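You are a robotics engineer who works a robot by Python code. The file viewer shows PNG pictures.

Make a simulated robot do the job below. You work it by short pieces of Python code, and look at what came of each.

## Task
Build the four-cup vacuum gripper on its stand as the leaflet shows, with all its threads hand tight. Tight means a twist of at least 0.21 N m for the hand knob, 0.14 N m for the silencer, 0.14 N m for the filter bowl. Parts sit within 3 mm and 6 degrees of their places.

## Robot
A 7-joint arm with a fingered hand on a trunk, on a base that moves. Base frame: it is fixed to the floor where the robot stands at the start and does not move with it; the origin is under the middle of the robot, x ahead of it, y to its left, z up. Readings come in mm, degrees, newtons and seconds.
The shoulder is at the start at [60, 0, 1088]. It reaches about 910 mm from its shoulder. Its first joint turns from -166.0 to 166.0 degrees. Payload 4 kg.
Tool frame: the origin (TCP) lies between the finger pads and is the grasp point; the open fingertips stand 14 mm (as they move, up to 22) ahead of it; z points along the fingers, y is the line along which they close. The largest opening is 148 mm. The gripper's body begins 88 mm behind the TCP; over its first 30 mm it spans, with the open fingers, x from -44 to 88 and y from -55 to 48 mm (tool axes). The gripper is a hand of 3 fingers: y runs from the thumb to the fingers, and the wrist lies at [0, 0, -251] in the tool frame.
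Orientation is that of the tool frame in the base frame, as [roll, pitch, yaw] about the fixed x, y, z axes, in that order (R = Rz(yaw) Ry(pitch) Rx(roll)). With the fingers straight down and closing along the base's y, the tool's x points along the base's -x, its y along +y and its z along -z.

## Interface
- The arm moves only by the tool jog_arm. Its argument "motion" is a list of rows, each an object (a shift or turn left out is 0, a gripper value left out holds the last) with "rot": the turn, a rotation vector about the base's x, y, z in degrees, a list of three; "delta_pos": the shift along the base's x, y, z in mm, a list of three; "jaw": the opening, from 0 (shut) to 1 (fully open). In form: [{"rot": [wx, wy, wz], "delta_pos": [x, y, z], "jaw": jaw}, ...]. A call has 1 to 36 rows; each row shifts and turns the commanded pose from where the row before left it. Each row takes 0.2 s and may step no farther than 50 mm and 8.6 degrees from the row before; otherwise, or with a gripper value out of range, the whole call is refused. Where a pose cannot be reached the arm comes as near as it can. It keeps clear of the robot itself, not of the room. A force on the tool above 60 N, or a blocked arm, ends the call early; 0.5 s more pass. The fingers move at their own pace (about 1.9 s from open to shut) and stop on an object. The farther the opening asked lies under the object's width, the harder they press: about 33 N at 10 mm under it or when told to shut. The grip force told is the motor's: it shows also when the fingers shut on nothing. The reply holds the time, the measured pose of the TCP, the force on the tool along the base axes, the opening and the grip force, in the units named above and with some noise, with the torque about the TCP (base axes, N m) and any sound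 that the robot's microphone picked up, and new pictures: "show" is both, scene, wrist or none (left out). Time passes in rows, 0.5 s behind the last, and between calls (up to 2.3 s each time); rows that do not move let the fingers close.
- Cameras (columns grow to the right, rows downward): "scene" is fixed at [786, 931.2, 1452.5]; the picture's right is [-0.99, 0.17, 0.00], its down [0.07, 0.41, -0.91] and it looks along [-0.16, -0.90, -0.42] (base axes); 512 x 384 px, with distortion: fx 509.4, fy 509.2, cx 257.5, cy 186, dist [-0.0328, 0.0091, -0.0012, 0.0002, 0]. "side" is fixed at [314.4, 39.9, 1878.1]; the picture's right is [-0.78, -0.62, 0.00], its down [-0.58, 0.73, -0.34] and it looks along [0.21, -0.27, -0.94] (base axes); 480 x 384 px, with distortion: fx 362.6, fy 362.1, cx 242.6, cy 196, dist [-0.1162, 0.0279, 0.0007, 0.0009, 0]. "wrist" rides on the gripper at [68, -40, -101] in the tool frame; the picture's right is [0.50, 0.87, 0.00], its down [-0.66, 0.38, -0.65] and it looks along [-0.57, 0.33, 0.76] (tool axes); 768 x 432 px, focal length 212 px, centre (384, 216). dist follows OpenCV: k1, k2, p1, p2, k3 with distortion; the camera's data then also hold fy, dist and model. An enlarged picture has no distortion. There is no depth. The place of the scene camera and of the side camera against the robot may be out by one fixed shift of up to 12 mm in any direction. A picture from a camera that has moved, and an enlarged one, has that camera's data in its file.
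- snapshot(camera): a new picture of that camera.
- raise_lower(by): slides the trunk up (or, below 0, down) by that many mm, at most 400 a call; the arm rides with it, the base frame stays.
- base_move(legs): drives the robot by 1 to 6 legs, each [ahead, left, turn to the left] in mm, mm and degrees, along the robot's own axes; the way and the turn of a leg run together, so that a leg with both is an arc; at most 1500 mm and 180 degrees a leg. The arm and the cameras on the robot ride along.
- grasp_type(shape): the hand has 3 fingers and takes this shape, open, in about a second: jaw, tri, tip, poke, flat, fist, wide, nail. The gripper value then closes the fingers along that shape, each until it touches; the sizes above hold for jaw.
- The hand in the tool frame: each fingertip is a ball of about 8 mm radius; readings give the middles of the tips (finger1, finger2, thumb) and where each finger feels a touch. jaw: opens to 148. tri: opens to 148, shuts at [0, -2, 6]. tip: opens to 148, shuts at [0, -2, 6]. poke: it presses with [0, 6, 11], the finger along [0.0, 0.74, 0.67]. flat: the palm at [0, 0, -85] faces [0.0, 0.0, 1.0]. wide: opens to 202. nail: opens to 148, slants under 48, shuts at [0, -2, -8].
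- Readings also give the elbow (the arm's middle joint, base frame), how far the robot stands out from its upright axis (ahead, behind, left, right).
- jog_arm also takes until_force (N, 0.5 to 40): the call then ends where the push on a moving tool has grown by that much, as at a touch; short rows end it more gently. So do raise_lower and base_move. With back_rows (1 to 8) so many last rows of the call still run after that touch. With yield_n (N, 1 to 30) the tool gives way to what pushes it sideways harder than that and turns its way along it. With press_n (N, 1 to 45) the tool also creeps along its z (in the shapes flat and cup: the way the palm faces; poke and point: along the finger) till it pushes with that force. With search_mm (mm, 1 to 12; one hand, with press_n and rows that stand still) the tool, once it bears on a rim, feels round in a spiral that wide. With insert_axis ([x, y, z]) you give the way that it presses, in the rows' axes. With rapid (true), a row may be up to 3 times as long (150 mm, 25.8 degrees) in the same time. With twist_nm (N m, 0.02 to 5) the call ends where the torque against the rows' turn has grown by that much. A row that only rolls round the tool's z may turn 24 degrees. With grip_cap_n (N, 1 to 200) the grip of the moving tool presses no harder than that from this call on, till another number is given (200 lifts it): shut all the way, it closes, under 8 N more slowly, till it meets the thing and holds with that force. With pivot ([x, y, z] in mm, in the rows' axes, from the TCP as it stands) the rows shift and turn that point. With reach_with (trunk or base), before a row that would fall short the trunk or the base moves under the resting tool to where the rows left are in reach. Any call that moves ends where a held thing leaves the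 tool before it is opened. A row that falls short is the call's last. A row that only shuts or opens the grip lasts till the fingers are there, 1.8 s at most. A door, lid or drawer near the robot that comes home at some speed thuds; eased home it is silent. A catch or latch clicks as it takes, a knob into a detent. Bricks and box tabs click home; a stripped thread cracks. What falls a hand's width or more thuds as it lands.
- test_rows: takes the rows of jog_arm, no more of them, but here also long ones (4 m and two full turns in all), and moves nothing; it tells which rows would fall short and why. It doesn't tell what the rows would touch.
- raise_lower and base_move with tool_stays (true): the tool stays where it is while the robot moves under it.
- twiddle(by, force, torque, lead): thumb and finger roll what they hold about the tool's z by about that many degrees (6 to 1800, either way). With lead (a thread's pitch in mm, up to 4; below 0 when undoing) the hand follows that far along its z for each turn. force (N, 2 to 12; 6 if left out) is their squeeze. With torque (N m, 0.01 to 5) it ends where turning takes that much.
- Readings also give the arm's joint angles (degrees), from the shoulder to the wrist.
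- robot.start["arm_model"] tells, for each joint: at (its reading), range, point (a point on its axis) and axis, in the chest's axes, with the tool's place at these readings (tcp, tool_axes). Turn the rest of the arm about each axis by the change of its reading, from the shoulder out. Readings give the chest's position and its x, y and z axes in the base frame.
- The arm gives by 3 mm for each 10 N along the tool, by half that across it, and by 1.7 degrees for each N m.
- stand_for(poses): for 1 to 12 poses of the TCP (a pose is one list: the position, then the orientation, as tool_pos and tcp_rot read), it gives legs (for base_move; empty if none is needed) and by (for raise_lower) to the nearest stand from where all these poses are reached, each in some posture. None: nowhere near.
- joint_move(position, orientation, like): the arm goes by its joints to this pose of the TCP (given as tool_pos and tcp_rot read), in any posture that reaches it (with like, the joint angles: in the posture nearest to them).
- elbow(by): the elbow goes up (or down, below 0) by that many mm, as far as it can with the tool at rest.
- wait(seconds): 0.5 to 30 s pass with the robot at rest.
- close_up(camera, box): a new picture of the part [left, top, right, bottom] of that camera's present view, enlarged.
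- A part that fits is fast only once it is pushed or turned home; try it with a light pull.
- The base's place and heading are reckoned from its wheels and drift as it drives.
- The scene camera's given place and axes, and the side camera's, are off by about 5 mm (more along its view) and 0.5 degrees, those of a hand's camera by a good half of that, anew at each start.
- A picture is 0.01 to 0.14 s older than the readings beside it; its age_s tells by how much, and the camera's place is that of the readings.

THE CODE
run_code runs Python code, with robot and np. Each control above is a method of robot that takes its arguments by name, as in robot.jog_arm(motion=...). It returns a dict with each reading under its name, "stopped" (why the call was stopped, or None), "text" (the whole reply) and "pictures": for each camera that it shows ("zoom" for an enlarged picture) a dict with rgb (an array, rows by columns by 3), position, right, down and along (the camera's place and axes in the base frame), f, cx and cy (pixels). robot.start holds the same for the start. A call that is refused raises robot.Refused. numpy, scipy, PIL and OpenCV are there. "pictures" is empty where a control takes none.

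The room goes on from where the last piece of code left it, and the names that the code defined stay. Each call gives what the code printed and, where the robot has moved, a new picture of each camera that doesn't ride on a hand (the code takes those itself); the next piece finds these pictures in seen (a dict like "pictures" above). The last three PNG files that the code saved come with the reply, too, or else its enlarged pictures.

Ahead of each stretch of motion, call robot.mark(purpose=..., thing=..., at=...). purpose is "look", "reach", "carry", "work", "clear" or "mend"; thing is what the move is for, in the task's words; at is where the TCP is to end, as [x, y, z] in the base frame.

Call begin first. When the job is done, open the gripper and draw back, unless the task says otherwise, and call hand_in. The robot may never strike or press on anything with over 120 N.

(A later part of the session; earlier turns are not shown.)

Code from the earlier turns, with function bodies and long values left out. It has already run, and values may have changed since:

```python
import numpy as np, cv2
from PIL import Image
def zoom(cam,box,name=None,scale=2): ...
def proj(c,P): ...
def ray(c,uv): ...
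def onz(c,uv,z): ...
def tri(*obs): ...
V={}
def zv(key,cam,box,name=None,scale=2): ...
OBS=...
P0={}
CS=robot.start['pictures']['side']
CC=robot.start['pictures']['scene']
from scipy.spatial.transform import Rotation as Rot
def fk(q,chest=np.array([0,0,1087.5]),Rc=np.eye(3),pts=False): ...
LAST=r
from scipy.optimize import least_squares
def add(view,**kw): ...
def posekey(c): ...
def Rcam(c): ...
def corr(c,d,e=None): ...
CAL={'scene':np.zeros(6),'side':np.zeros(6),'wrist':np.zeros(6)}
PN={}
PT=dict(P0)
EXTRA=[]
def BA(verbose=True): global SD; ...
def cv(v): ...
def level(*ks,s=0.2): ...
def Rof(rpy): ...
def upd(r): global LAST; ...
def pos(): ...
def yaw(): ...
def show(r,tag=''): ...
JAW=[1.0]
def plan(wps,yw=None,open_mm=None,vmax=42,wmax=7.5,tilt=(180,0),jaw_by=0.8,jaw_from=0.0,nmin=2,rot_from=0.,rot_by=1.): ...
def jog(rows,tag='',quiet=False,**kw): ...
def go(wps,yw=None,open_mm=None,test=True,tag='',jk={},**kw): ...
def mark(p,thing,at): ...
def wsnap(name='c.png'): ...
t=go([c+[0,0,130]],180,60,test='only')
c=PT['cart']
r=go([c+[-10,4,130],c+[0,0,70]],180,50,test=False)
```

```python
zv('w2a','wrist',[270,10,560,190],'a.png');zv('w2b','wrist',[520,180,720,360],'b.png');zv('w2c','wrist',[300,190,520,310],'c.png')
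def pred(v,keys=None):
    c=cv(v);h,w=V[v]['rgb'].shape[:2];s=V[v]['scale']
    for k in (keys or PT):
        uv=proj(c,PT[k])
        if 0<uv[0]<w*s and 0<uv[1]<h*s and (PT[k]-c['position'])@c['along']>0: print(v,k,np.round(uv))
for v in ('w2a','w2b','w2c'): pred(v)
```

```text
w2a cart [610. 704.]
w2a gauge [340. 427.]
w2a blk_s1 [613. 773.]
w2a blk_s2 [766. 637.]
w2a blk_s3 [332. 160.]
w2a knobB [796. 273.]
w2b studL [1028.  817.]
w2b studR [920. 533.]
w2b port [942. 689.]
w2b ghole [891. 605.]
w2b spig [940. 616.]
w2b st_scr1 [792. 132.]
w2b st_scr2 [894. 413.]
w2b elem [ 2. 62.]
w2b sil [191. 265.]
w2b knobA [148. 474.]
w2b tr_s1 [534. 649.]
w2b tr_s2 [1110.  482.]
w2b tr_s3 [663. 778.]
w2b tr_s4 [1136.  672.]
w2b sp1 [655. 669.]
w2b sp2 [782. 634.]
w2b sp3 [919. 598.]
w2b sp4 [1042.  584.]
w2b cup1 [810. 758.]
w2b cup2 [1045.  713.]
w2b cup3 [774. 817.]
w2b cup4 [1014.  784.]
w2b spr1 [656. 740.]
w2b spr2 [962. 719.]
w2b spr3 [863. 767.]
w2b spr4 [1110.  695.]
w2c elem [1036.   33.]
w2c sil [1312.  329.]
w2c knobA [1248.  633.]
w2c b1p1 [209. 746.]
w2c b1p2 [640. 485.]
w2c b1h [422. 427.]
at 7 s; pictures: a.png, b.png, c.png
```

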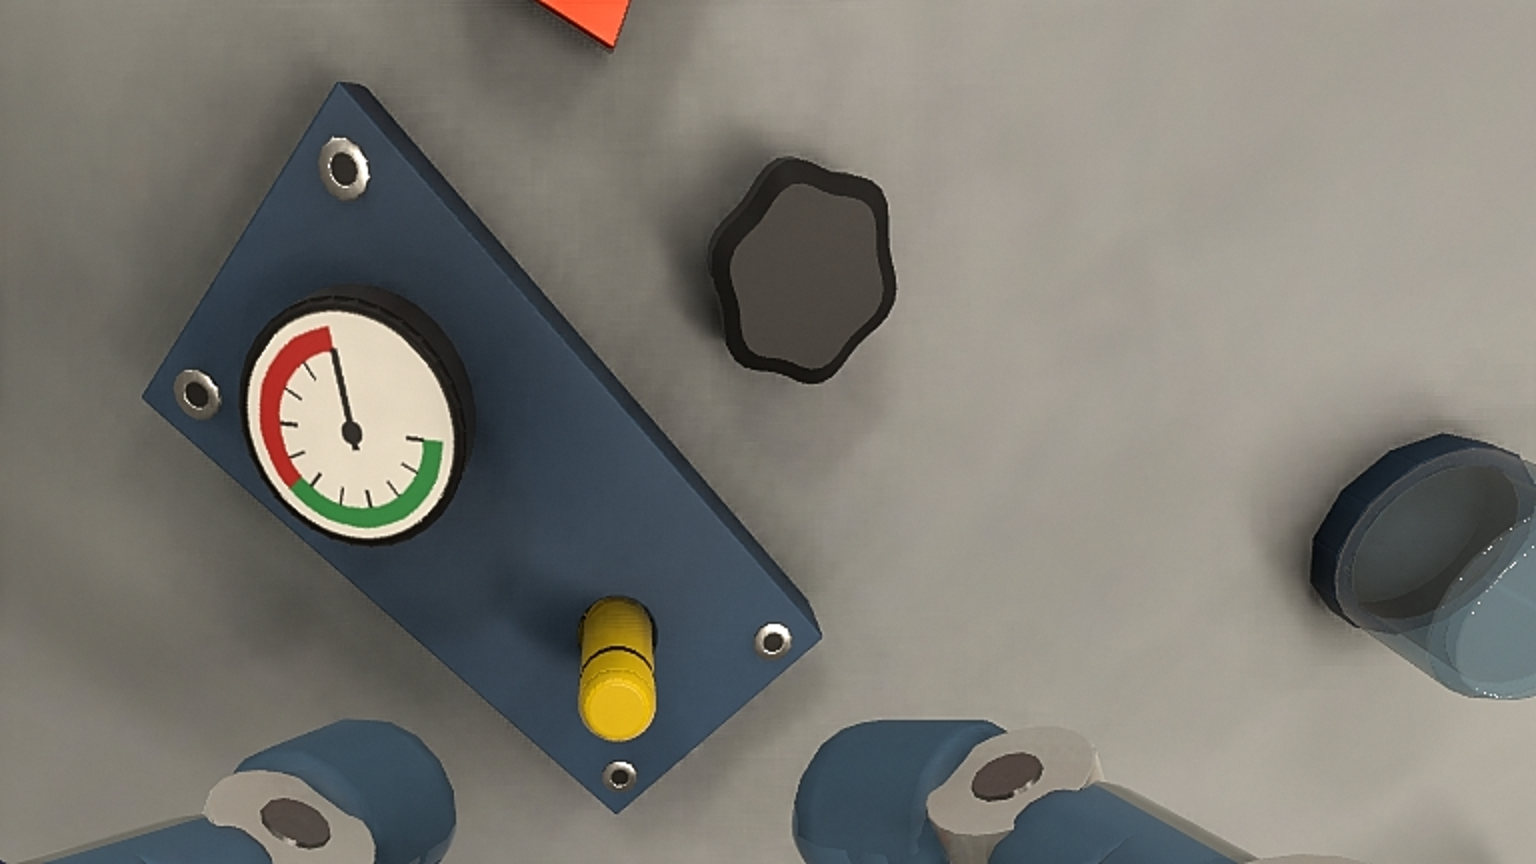

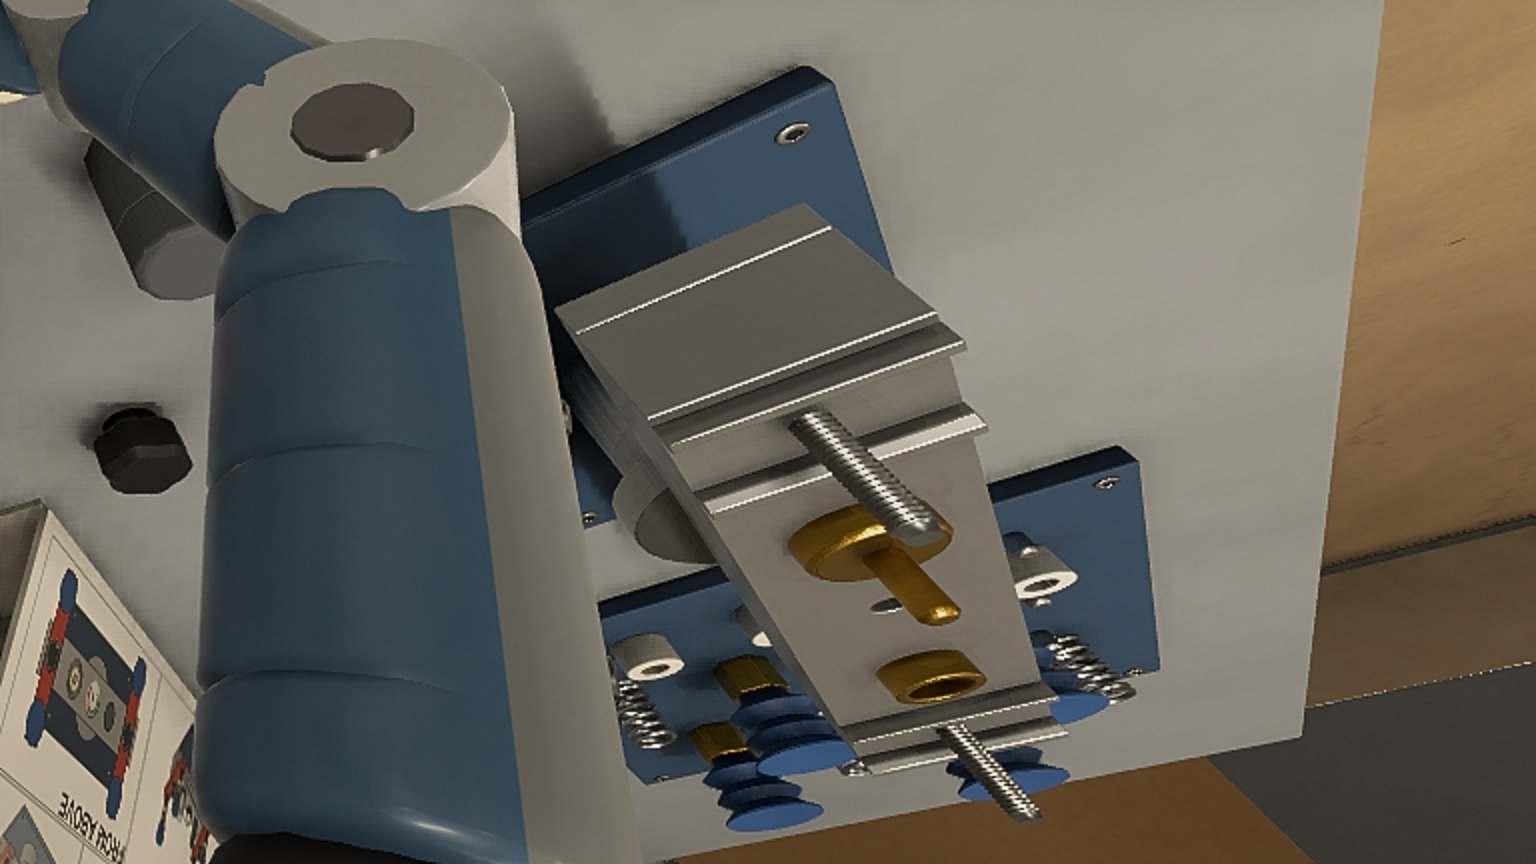

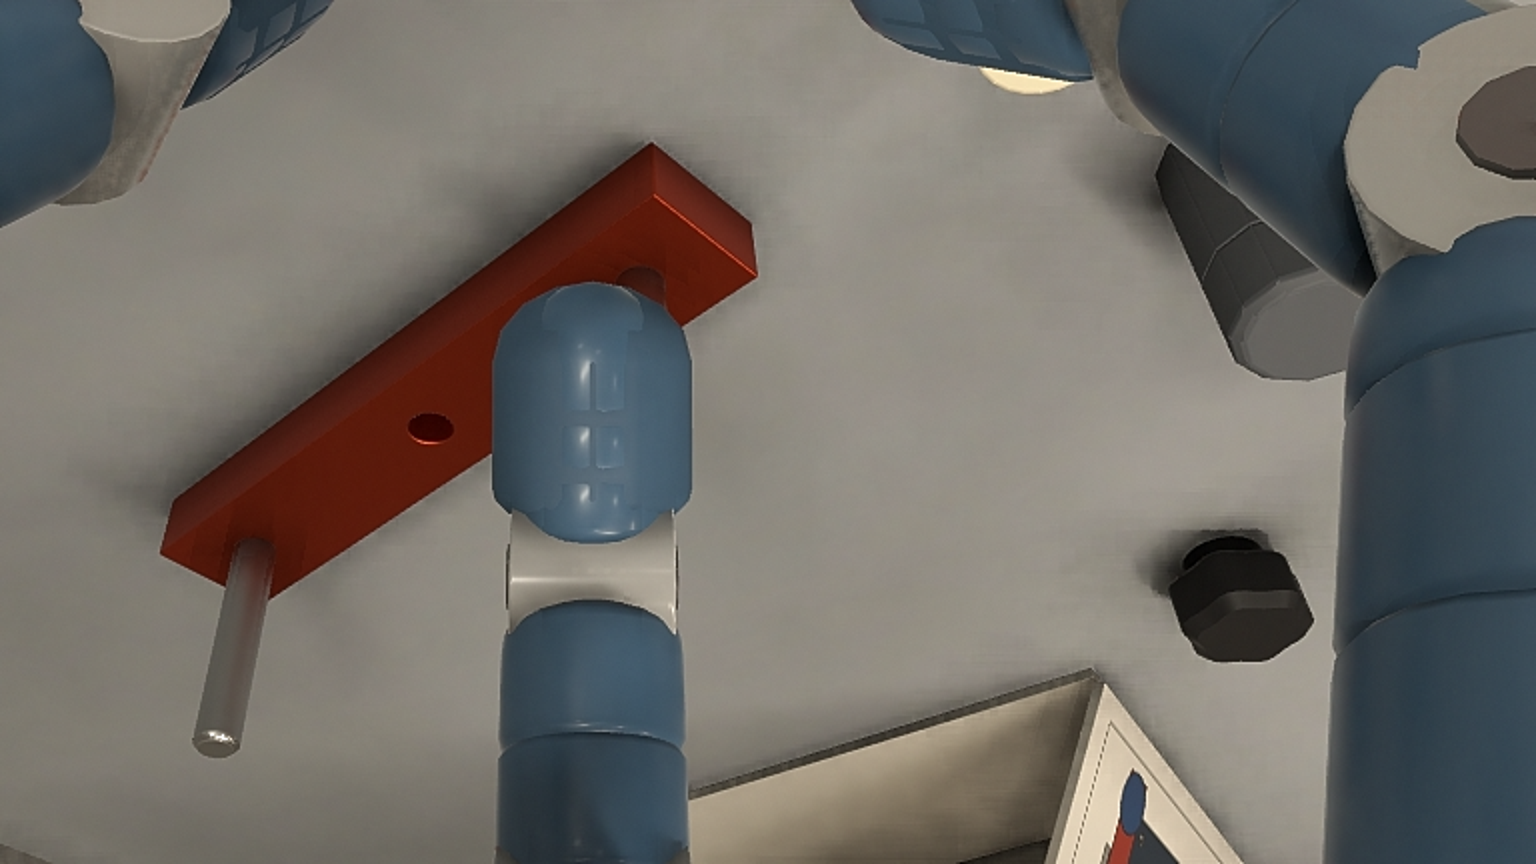

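```python
add('w2a',cart=(618,707),gauge=(351,432),blk_s1=(619,776),blk_s2=(773,641),blk_s3=(344,168),knobB=(806,280))
add('w2b',studR=(920,531),studL=(1027,816),port=(941,688),ghole=(888,605),spig=(941,616),st_scr1=(793,133),tr_s2=(1106,483),tr_s3=(660,778),sp1=(656,668),sp4=(1043,585),cup3=(774,816))
add('w2c',b1p1=(217,747),b1h=(430,428),knobA=(1254,635))
BA()
for k in ('cart','gauge','port','studL','studR','ghole','spig','elem'): print(k,PT[k],SD[k])
def t2w(p,r=None):
    r=r or LAST; return np.array(r['tool_pos'])+Rof(r['tcp_rot']).apply(p)
def draw(v,name,circles=(),pts=(),balls=(),lines=()):
    z=V[v];s=z['scale'];im=np.array(Image.fromarray(z['rgb']).resize((z['rgb'].shape[1]*s,z['rgb'].shape[0]*s),Image.BICUBIC));c=cv(v)
    a=np.linspace(0,2*np.pi,49)
    def poly(P,col): cv2.polylines(im,[np.round((np.atleast_2d(proj(c,P))-.5)*8).astype(np.int32)],False,col,1,cv2.LINE_AA,3)
    for cc in circles:
        p,r=cc[:2];poly(np.array(p)+r*np.stack([np.cos(a),np.sin(a),0*a],1),cc[2] if len(cc)>2 else (255,0,255))
    for p,r in balls:
        d=p-c['position'];d/=np.linalg.norm(d);e1=np.cross(d,c['right']);e1/=np.linalg.norm(e1);e2=np.cross(d,e1)
        poly(p+r*(np.outer(np.cos(a),e1)+np.outer(np.sin(a),e2)),(0,255,0))
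    for l in lines: poly(np.array(l),(0,255,255))
    for p in pts:
        u=proj(c,p)
        if np.all(np.abs(u)<1e5): cv2.drawMarker(im,(int(round(u[0])),int(round(u[1]))),(255,0,0),cv2.MARKER_CROSS,11,1)
    Image.fromarray(im).save(name)
zv('w2d','wrist',[290,140,480,250])
draw('w2d','a.png',balls=[(t2w(t),8) for t in LAST['fingertips']],pts=[t2w(t) for t in LAST['fingertips']],circles=[(PT['cart']-[0,0,1.5],7)])
def zat(key,cam,P,half,name=None):
    base={'scene':CC,'side':CS}.get(cam)
    if base is None: base=wsnap(None)
    b=dict(base);b['cam']=cam;uv=proj(cv(b),P);h,w=base['rgb'].shape[:2]
    hw=half;hh=half*h/w
    u=np.clip(uv[0],hw,w-hw);v=np.clip(uv[1],hh,h-hh)
    return zv(key,cam,[u-hw,v-hh,u+hw,v+hh],name)
zat('s2','scene',pos()-[0,0,25],43)
draw('s2','b.png',balls=[(t2w(t),8) for t in LAST['fingertips']],pts=[t2w(t) for t in LAST['fingertips']])
zat('d2','side',pos()-[0,0,25],40)
draw('d2','c.png',balls=[(t2w(t),8) for t in LAST['fingertips']],pts=[t2w(t) for t in LAST['fingertips']])
```

```text
cost 27.942086039500595 n 313 147
{'scene': array([ 4.69, -1.69,  0.68,  0.18, -0.11, -0.11]), 'side': array([-5.75, -0.42, -4.13,  0.21, -0.18, -0.28]), 'wrist': array([-0.33, -0.36,  0.3 ,  0.07,  0.19, -0.23])} [2.79 2.81 2.79 0.08 0.09 0.12]
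  res w1c tr_s4 [-0.32 -0.81]
  res w2b tr_s2 [ 0.63 -0.52]
  res w2b tr_s3 [ 1.49 -0.14]
  res w2b sp4 [-1.03 -0.44]
  res c_far knobB [-0.15 -0.79]
cart [ 599.17 -590.96  875.77] [2.85 2.83 2.89]
gauge [ 583.62 -648.81  867.03] [2.86 2.84 2.91]
port [ 612.5  -165.52  921.64] [2.92 2.85 2.85]
studL [ 628.57 -107.63  941.22] [2.96 2.86 2.85]
studR [ 567.87 -328.63  941.23] [2.84 2.82 2.84]
ghole [ 599.36 -215.28  914.51] [2.89 2.84 2.85]
spig [ 584.35 -268.22  936.67] [2.86 2.83 2.84]
elem [ 608.26 -502.37  854.63] [2.85 2.83 2.9 ]
at 7 s; pictures: a.png, b.png, c.png
```

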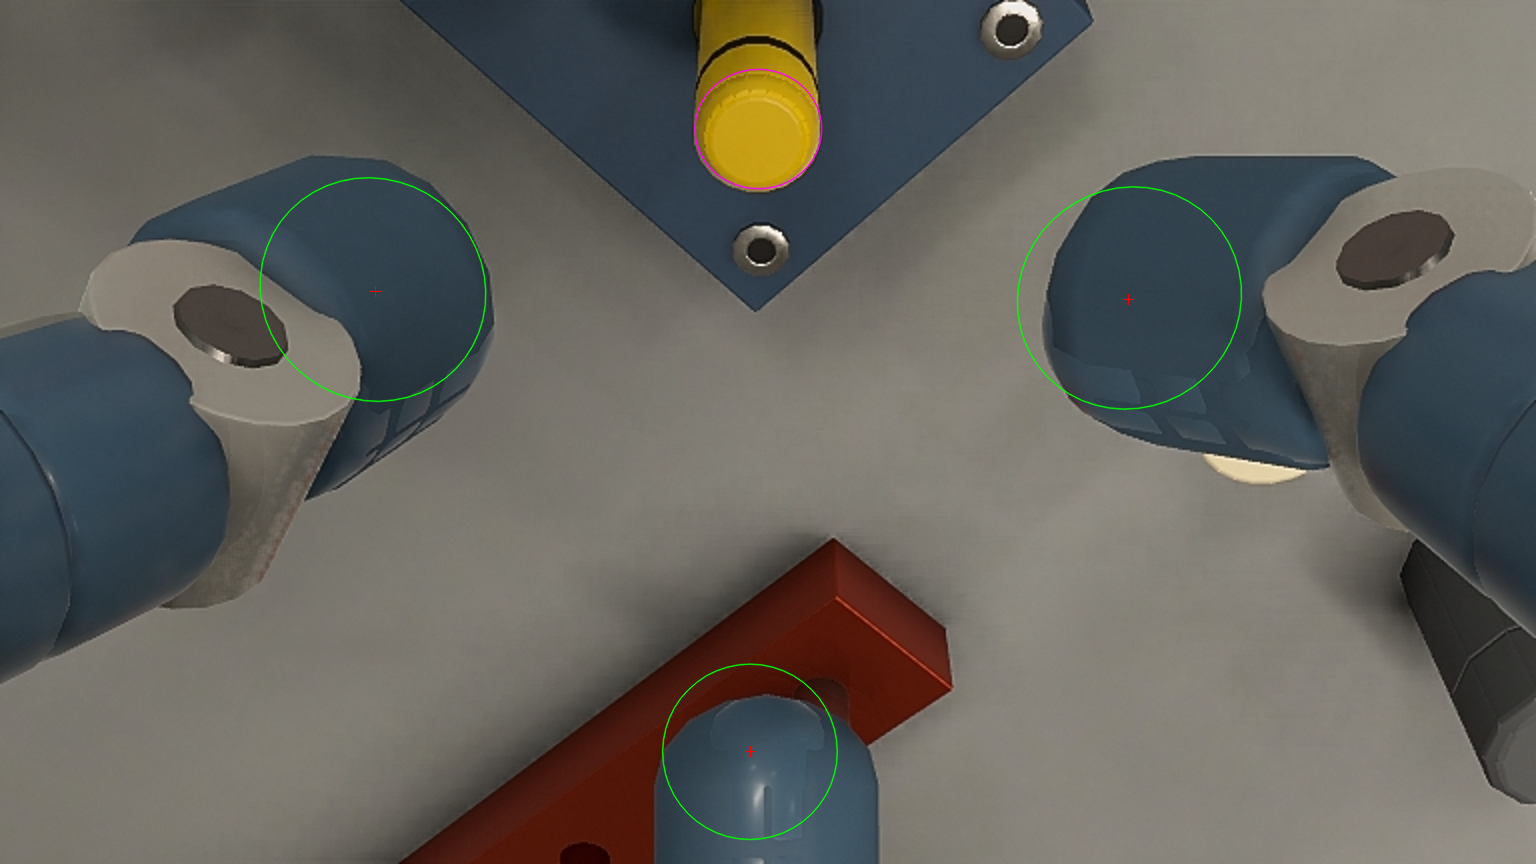

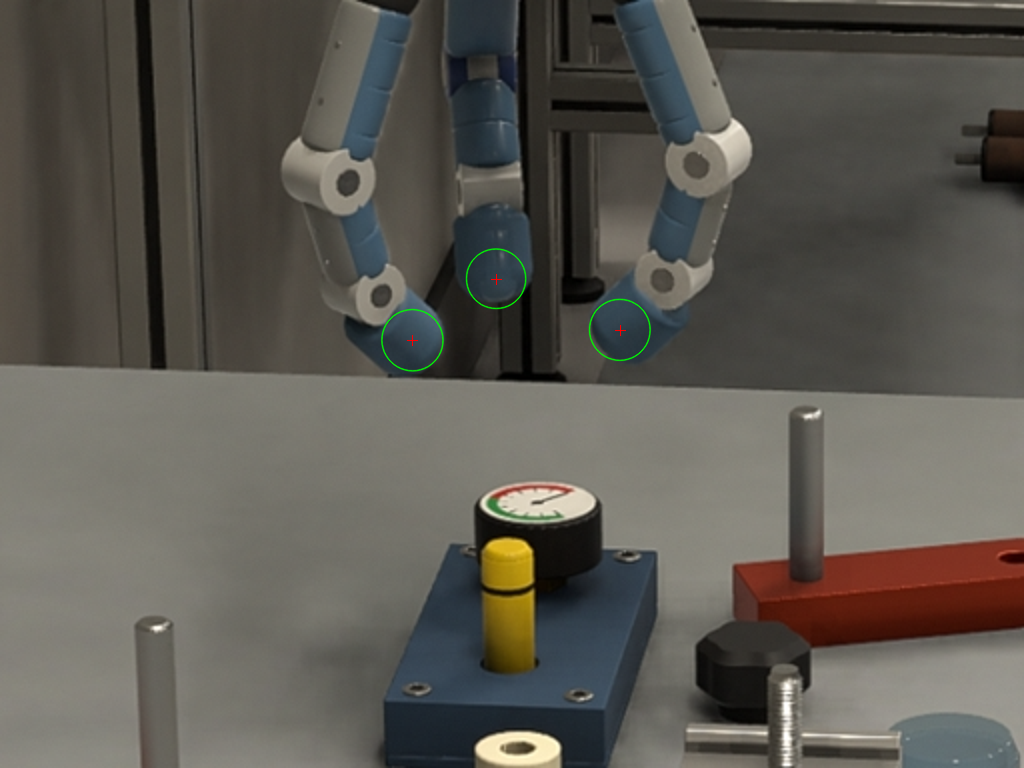

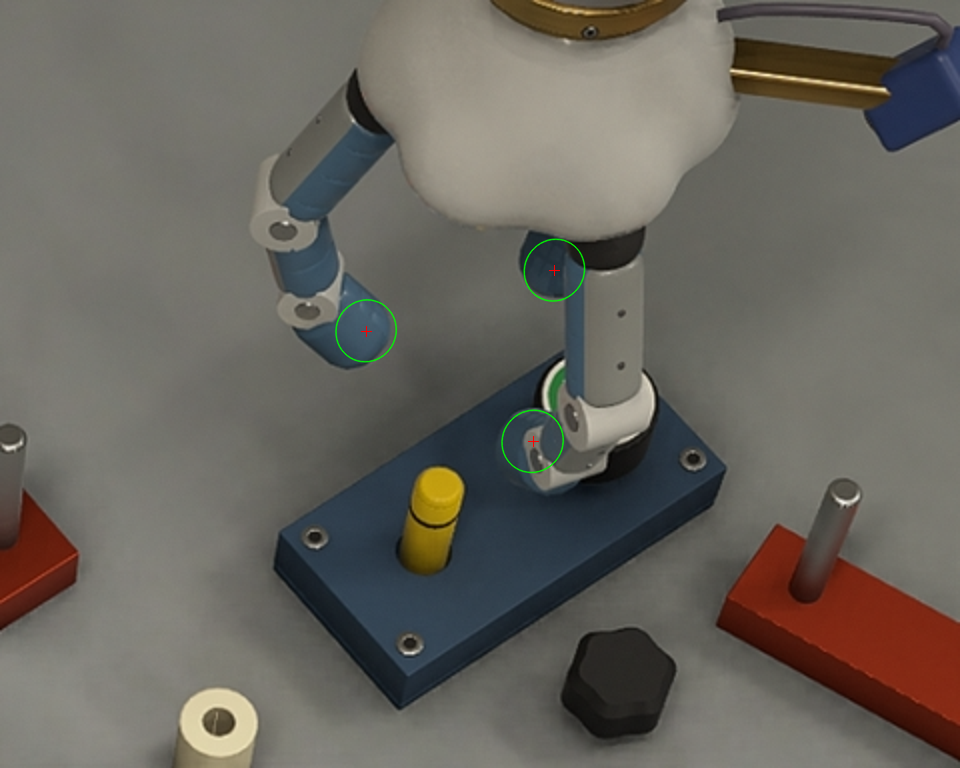

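```python
def w2t(P,r=None):
    r=r or LAST; return Rof(r['tcp_rot']).inv().apply(np.array(P)-np.array(r['tool_pos']))
for nm,a,b in [('f2 PIP',(348,181),(283,231)),('f2 DIP',(381,295),(307,310)),('f1 PIP',(695,164),(572,413)),('f1 DIP',(661,281),(537,457))]:
    P,res=tri((cv('s2'),a),(cv('d2'),b)); print(nm,w2t(P),res)
print('cam in tool',w2t(V['w2a']['position']),w2t(robot.start['pictures']['wrist']['position'],robot.start))
print(Rof(LAST['tcp_rot']).inv().apply(Rcam(V['w2a']).T)*1000)
print(Rof(robot.start['tcp_rot']).inv().apply(Rcam(robot.start['pictures']['wrist']).T)*1000)
zv('w2e','wrist',[340,215,430,345],'a.png')
zat('s2b','scene',PT['cart']-[0,0,20],43,'b.png')
```

```text
f2 PIP [-45.36  38.51 -45.39] [np.float64(0.031592490932033805), np.float64(0.031592490932142704)]
f2 DIP [-37.42  32.65 -12.65] [np.float64(0.192020173310997), np.float64(0.19202017331114174)]
f1 PIP [ 44.13  36.55 -44.84] [np.float64(0.3569498298947838), np.float64(0.35694982989469554)]
f1 DIP [ 35.88  31.01 -11.89] [np.float64(0.20984519574444155), np.float64(0.2098451957443996)]
cam in tool [  68.27  -38.76 -100.58] [  67.3  -39.1 -102.8]
[[ 500.46  865.76   -0.17]
 [-653.95  377.9  -655.4 ]
 [-567.35  328.11  755.29]]
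[[ 501.09  865.39   -0.73]
 [-655.67  379.11 -652.97]
 [-564.8   327.68  757.38]]
at 7 s; pictures: a.png, b.png
```

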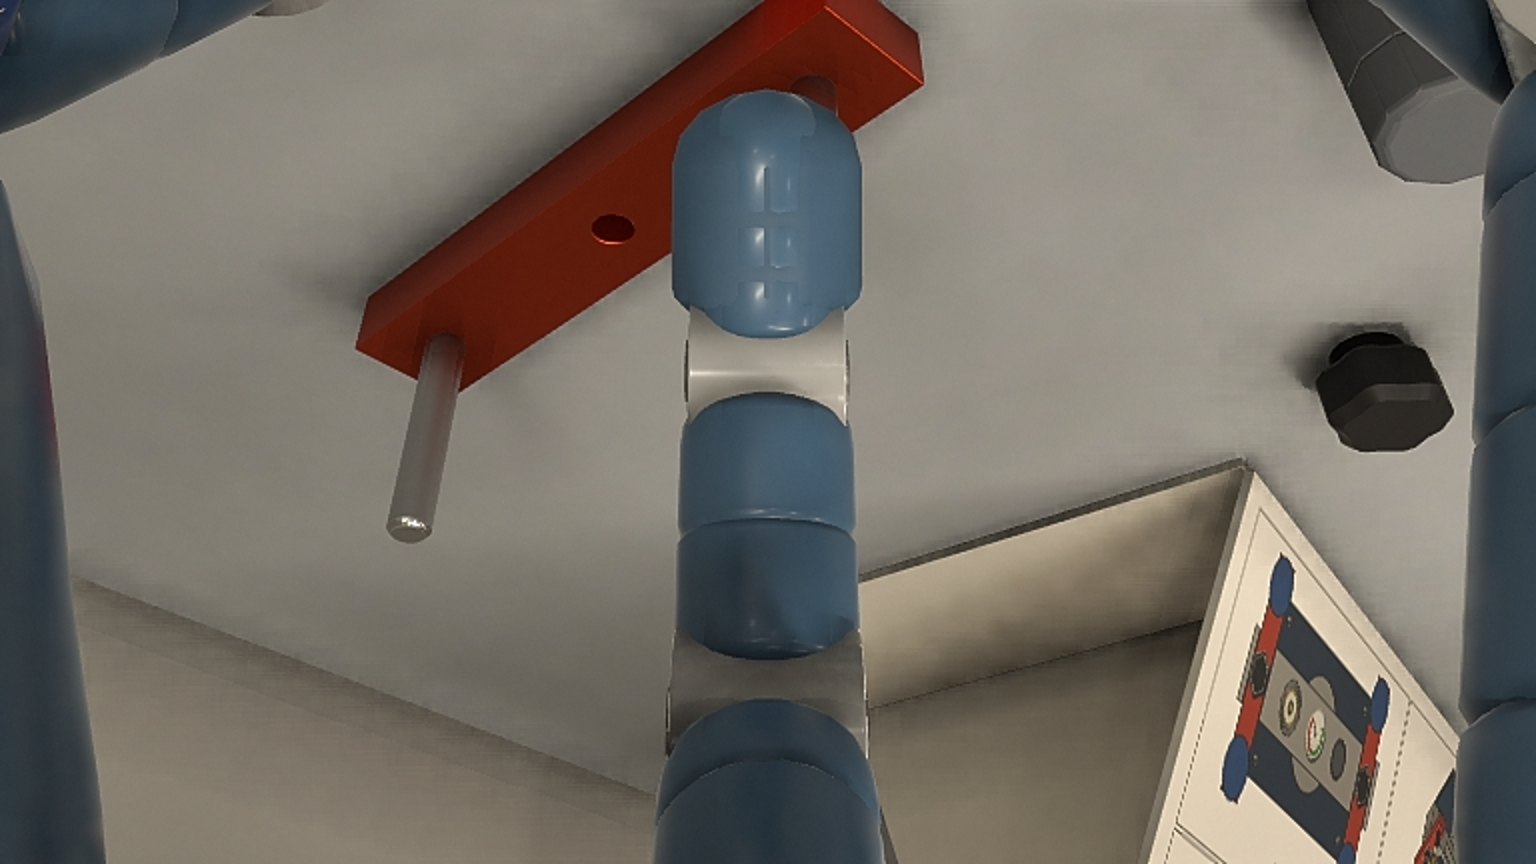

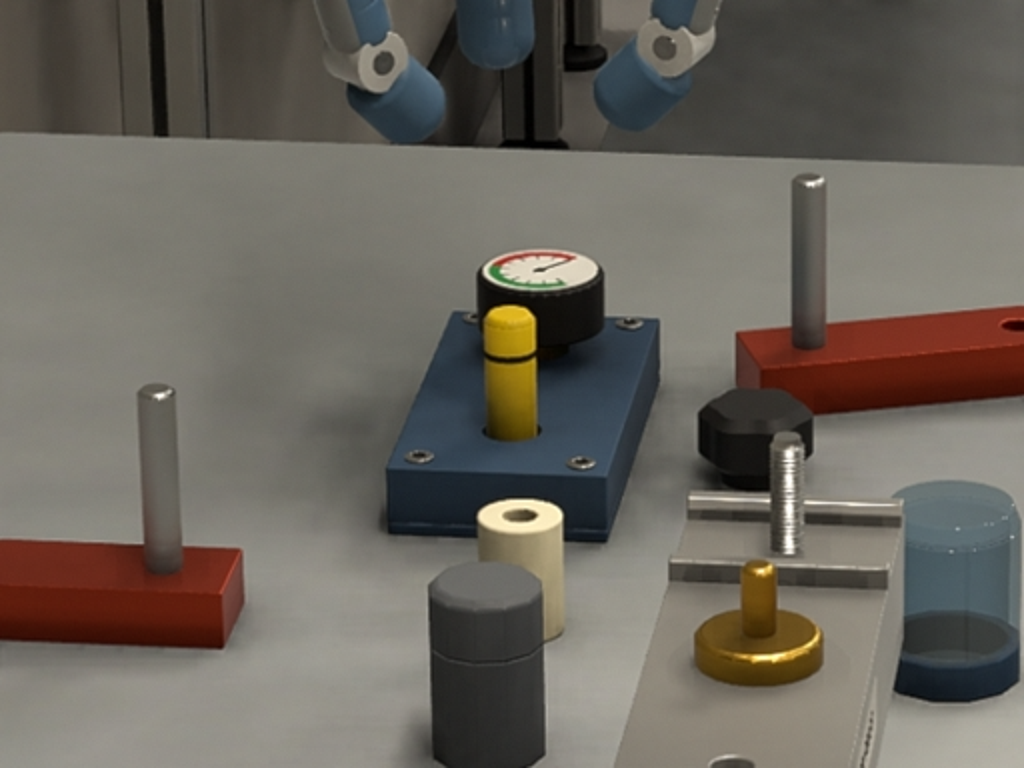

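```python
M_p=np.array([68.1,-39.4,-101.3]); 
_r=np.array([.5,.866025,0]);_a=np.array([-.566,.3268,.7568]);_a-=_r*(_a@_r);_a/=np.linalg.norm(_a);M_R=np.stack([_r,np.cross(_a,_r),_a],1)
def remount(z,p,rpy):
    if 'given' not in z: z['given']={k:z[k] for k in ('position','right','down','along')}
    R=Rof(rpy).as_matrix();z['position']=np.array(p)+R@M_p;RR=R@M_R
    z['right'],z['down'],z['along']=RR[:,0],RR[:,1],RR[:,2];z['tool']=(np.array(p,float),list(rpy));return z
for v in V:
    if v.startswith('w1'): remount(V[v],[330.8,-479.85,1235.5],[-179.93,0,179.72])
    if v.startswith('w2'): remount(V[v],LAST['tool_pos'],LAST['tcp_rot'])
def zv(key,cam,box,name=None,scale=2):
    z=zoom(cam,box,name,scale); z=dict(z)
    z['f']*=scale; z['cx']*=scale; z['cy']*=scale; z['cam']=cam; z['scale']=scale
    if cam=='wrist': remount(z,LAST['tool_pos'],LAST['tcp_rot'])
    V[key]=z; return z
def wsnap(name='c.png'):
    w=dict(robot.snapshot(camera='wrist')['pictures']['wrist']);w['cam']='wrist';remount(w,LAST['tool_pos'],LAST['tcp_rot'])
    if name: Image.fromarray(w['rgb']).resize((1536,864),Image.BICUBIC).save(name)
    return w
PN.clear();CAL['wrist']=np.zeros(6)
BA()
pins={}
for nm,a,b in [('f2P',(348,181),(283,231)),('f2D',(381,295),(307,310)),('f1P',(695,164),(572,413)),('f1D',(661,281),(537,457))]:
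    P,res=tri((cv('s2'),a),(cv('d2'),b)); pins[nm]=w2t(P); print(nm,w2t(P))
c=cv('w2e');u2=np.array([-.866,.5,0]);s2=np.array([.5,.866,0])
for nm,l,r_ in [('f2P',(667,720),(869,720)),('f2D',(685,372),(851,372))]:
    P=t2w(pins[nm]);d=(P-c['position'])@c['along']
    for uv in (l,r_):
        rr=ray(c,uv);Q=w2t(c['position']+rr*d/(rr@c['along']));print(nm,Q,'r',Q@u2,'side',Q@s2)
    print('  tri r,side',pins[nm]@u2,pins[nm]@s2)
u1=np.array([.866,.5,0]);s1=np.array([-.5,.866,0])
for nm in('f1P','f1D'):print(nm,pins[nm]@u1,pins[nm]@s1)
print(PT['cart'])
```

```text
cost 26.493455555314824 n 313 147
{'scene': array([-3.05, -2.  ,  4.25,  0.21,  0.16,  0.07]), 'side': array([-7.94, -0.71, -1.44,  0.3 , -0.08,  0.02]), 'wrist': array([ 0.4 , -0.56, -0.28, -0.04, -0.04, -0.04])} [2.79 2.82 2.78 0.07 0.09 0.12]
  res w2b tr_s3 [ 1.41 -0.03]
  res w2b sp4 [-1.04 -0.41]
f2P [-44.76  37.63 -46.22]
f2D [-36.84  31.79 -13.56]
f1P [ 44.53  36.21 -45.63]
f1D [ 36.3   30.6  -12.77]
f2P [-53.24  21.03 -45.4 ] r 56.618374572969415 side -8.402447638383482
f2P [-43.84  37.29 -45.38] r 56.6113846231499 side 10.374154119959575
  tri r,side 57.580388701615064 10.208995225634114
f2D [-45.21  17.14 -13.5 ] r 47.71692844892475 side -7.760827116997501
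f2D [-36.41  32.37 -13.48] r 47.71038178569947 side 9.82500560006129
  tri r,side 47.80350392310865 9.11070079599649
f1P 56.67000018672229 9.09056619795451
f1D 46.73350757510076 8.348082696824465
[ 598.6  -591.62  876.85]
at 7 s; pictures: none, as the robot has not moved
```

```python
z=zoom('side',[105,80,155,120]); im=Image.fromarray(z['rgb']); im.resize((1440,1152),Image.LANCZOS).save('a.png')
z=zoom('scene',[55,140,125,192]); im=Image.fromarray(z['rgb']); im.resize((1536,1152),Image.LANCZOS).save('b.png')
```

```text
at 7 s; pictures: a.png, b.png
```

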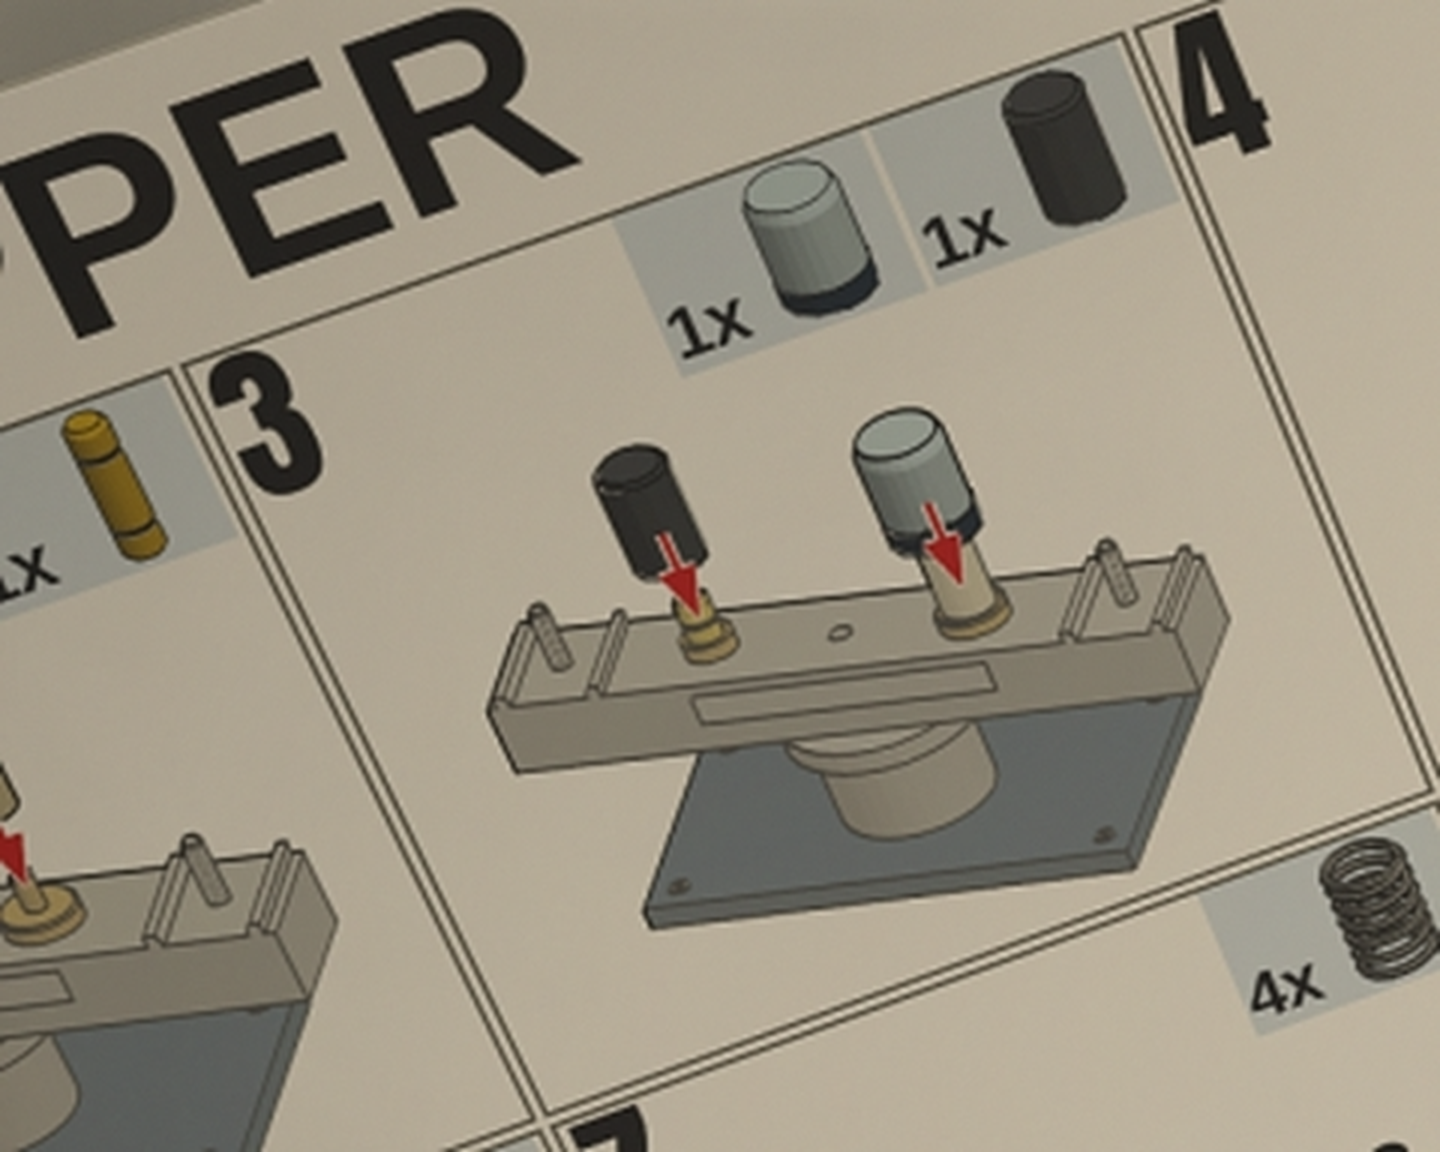

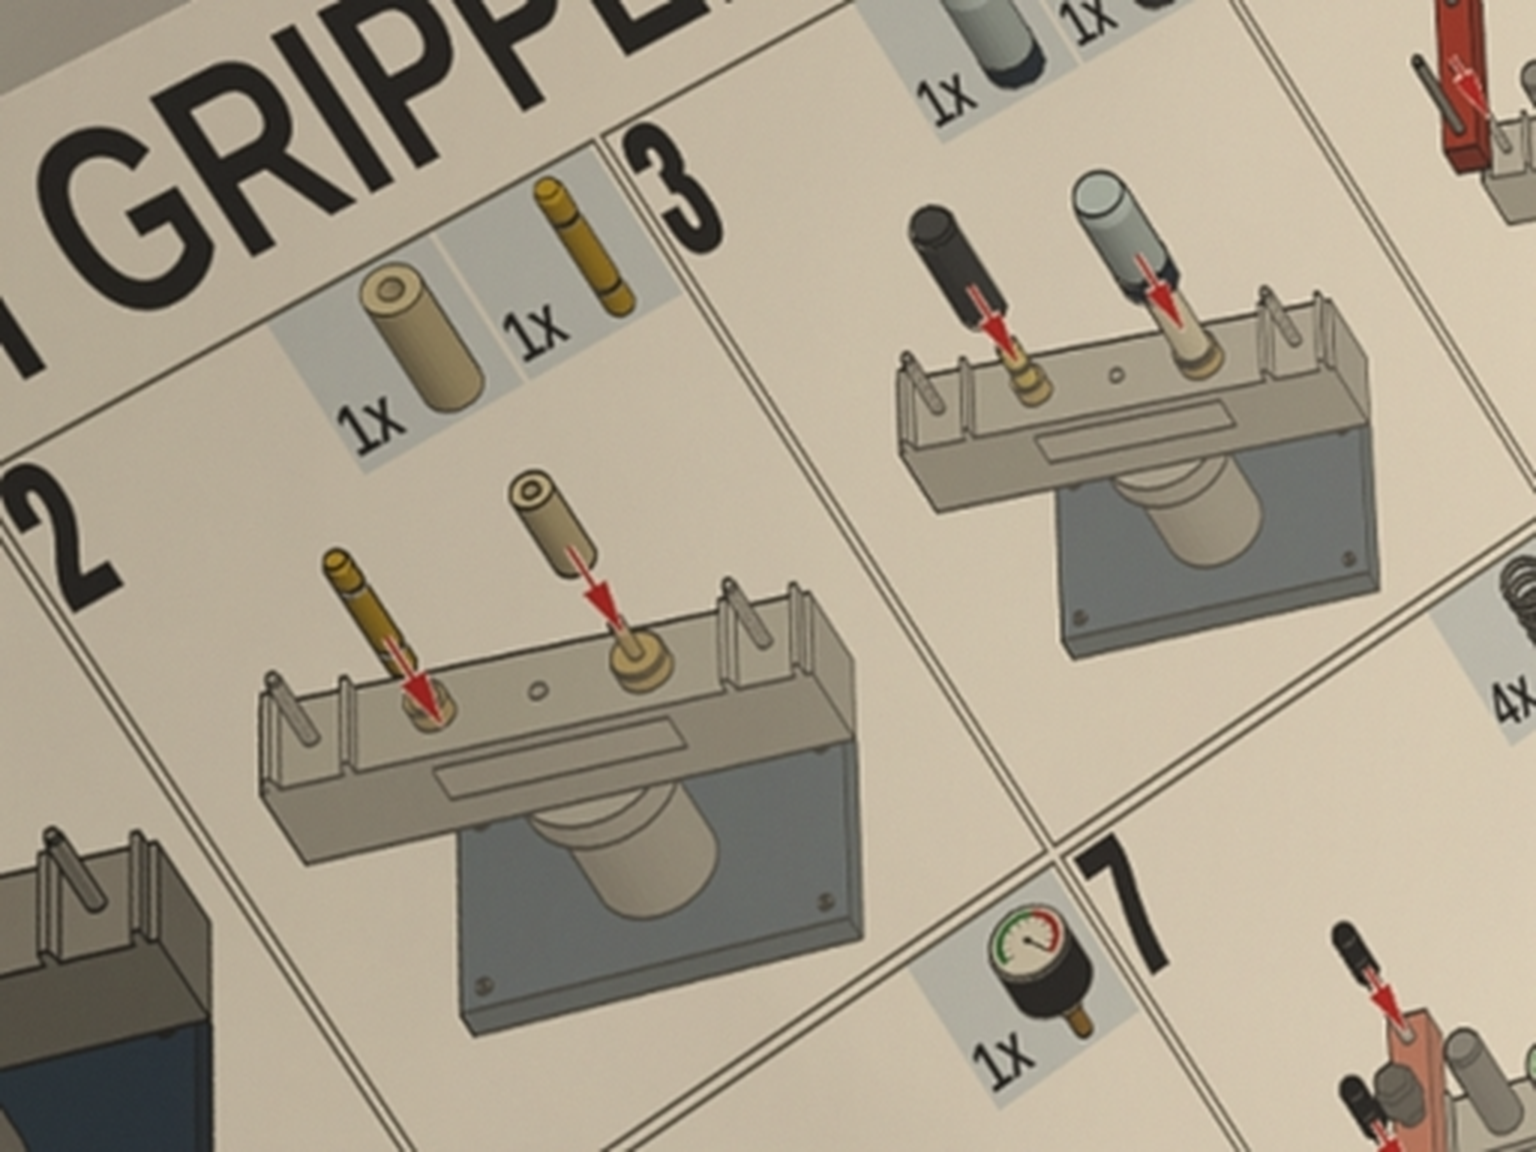

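```python
c=PT['cart'];g=np.array([c[0],c[1],c[2]-8+6])
mark('reach','yellow ejector cartridge',g)
r=go([[g[0],g[1],g[2]+25],g],180,30,test=False,vmax=20,jaw_by=.6)
print(g)
zv('w3a','wrist',[290,120,480,260]);draw('w3a','a.png',pts=[PT['cart'],t2w([0,0,6])],circles=[(PT['cart']-[0,0,1.5],7)])
zat('s3','scene',pos(),43,'b.png')
```

```text
t 8.6 pos [599.8, -591.6, 874.2] rot [180.0, 0.1, -179.7] F [-0.8, 0.3, 1.0] T [0.0, 0.01, 0.04] w 30.5 g 0.0 stop None
   q [-100.0, -68.8, -118.4, 82.7, -63.1, 66.9, -98.7] tips [[19.5, 10.5, 4.6], [-19.0, 10.4, 4.8], [0.5, -22.4, 5.9]] trunk [-567.0, 23.0]
   | joints allow a turn about the tool's z of: [280.0, -70.0]
[ 598.6  -591.62  874.85]
at 9 s; pictures: scene, side, a.png, b.png
```

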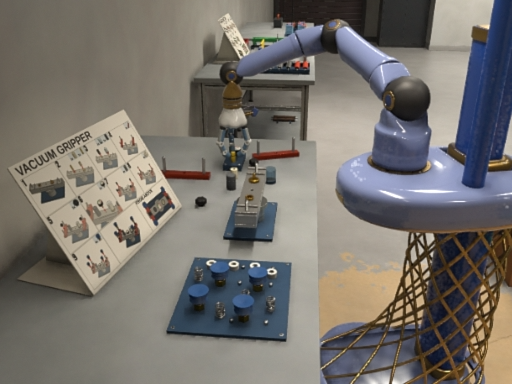

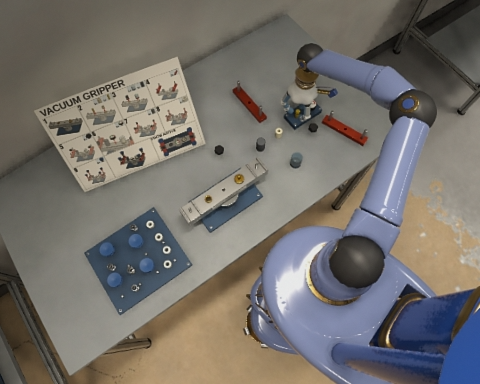

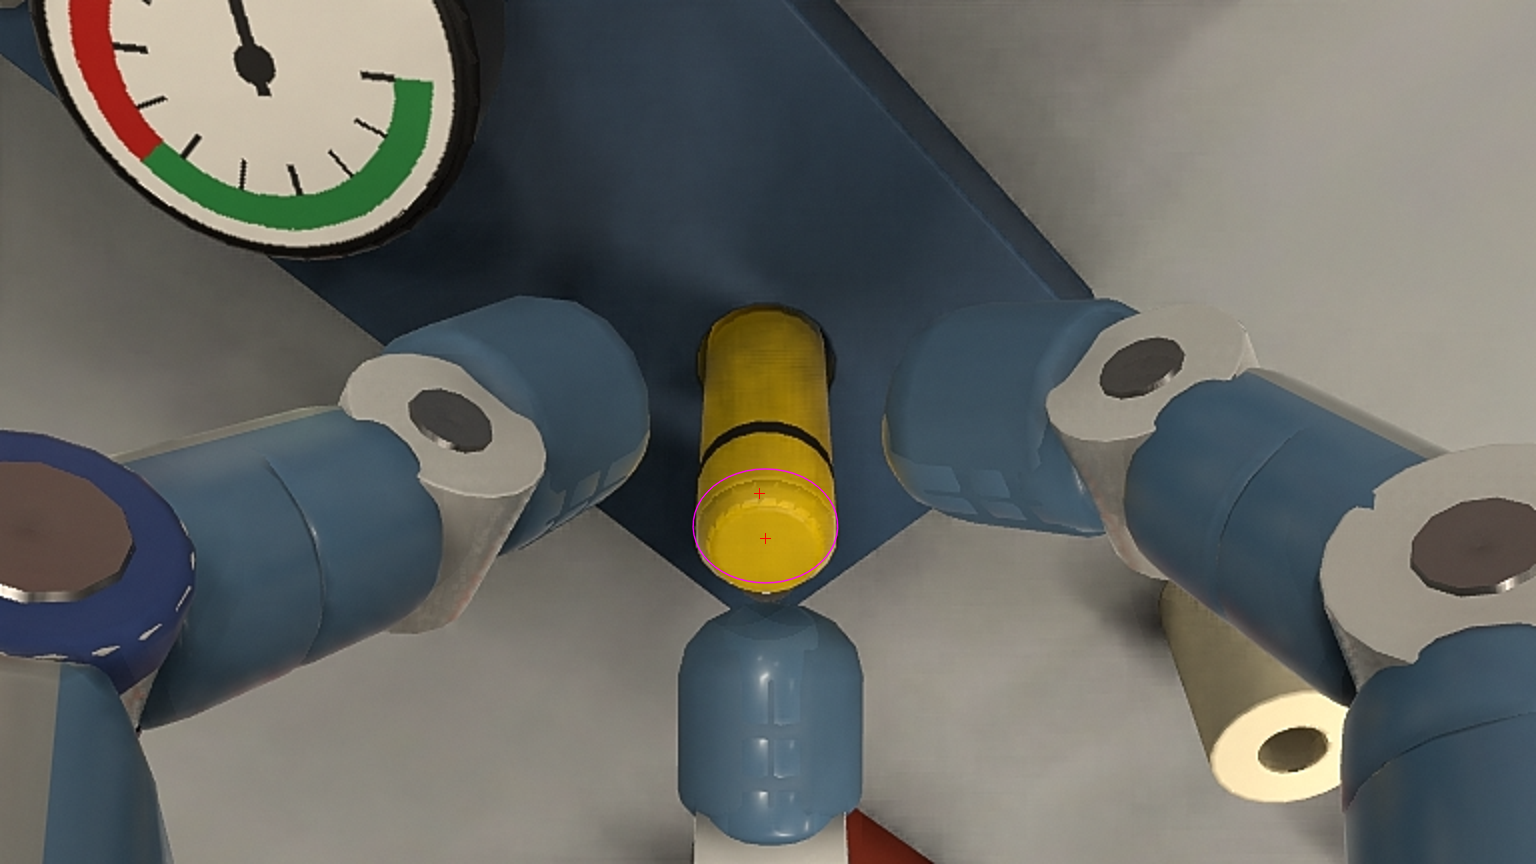

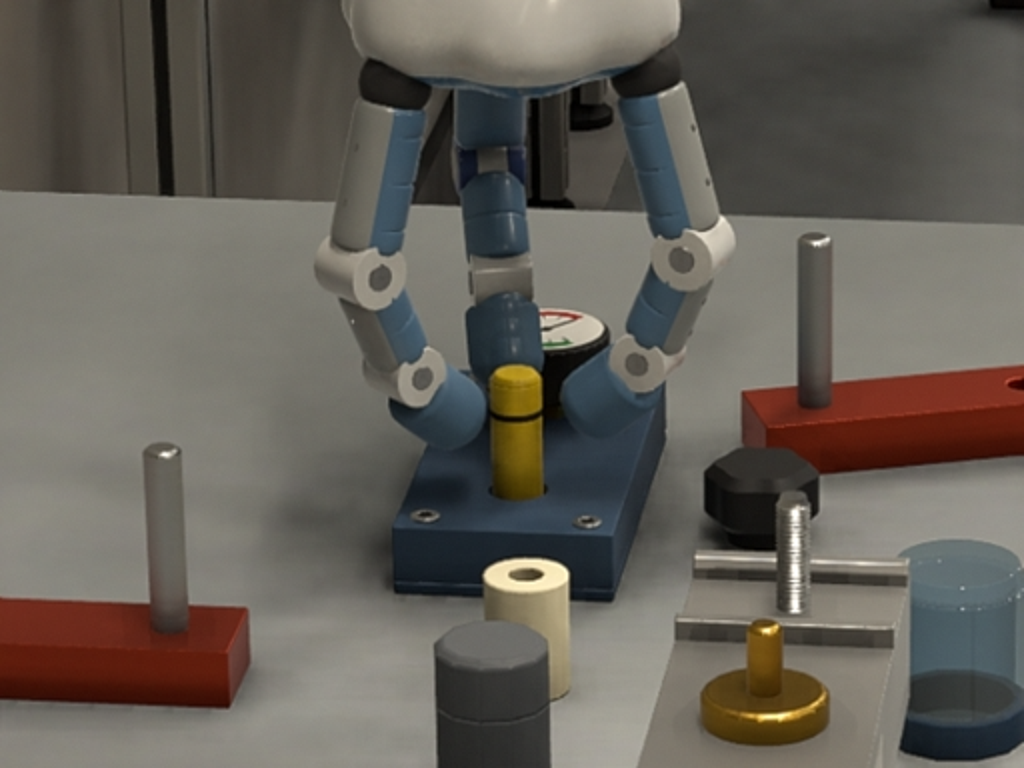

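```python
add('w3a',cart=(766,546),elem=(1293,748),gauge=(254,64))
BA(); print(PT['cart'],w2t(PT['cart']))
def circ(tips):
    t=np.array(tips)[:,:2];A=np.c_[2*t,np.ones(3)];s=np.linalg.solve(A,(t**2).sum(1));return s[:2],np.sqrt(s[2]+s[:2]@s[:2])
def close(cap,to=0.,tag='close',**kw):
    r=jog([{'jaw':float(to/148)}],tag,grip_cap_n=cap,**kw);print('   tip circle',circ(r['fingertips']));return r
mark('reach','yellow ejector cartridge',pos())
r=close(25)
zv('w4a','wrist',[320,150,448,222]);draw('w4a','a.png',pts=[PT['cart'],t2w([0,0,6])],circles=[(PT['cart']-[0,0,1.5],7)])
zat('s4','scene',pos(),43,'b.png')
```

```text
cost 31.32301971125779 n 325 153
{'scene': array([-1.67, -1.74,  1.89,  0.2 ,  0.1 ,  0.04]), 'side': array([-7.6 , -0.27, -2.64,  0.29, -0.12, -0.03]), 'wrist': array([ 0.45, -0.67, -0.28, -0.06,  0.  , -0.07])} [2.79 2.83 2.78 0.07 0.09 0.11]
  res w2b tr_s2 [ 0.57 -0.6 ]
  res w2b tr_s3 [ 1.37 -0.15]
  res w2b sp4 [-1.01 -0.44]
[ 599.12 -591.14  876.44] [ 0.68  0.47 -2.24]
close t 10.2 pos [599.8, -591.5, 874.4] rot [180.0, 0.1, -179.7] F [-0.6, 0.6, 0.2] T [-0.01, -0.02, 0.01] w 10.7 g 25.1 stop None
   q [-100.0, -68.7, -118.4, 82.8, -63.1, 66.8, -98.7] tips [[10.8, 6.2, 5.2], [-11.7, 6.1, 4.6], [-0.3, -10.1, 5.0]] trunk [-567.0, 23.0]
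   | mean force: [0.05, 0.12, 0.11]
   | touch: [[6.4, 4.7, 5.5], [-6.6, 3.7, 5.3], [-0.1, -5.5, 5.1]]
   | joints allow a turn about the tool's z of: [280.0, -70.0]
   tip circle (array([-0.43,  1.92]), np.float64(12.019504998103777))
at 10 s; pictures: scene, side, a.png, b.png
```

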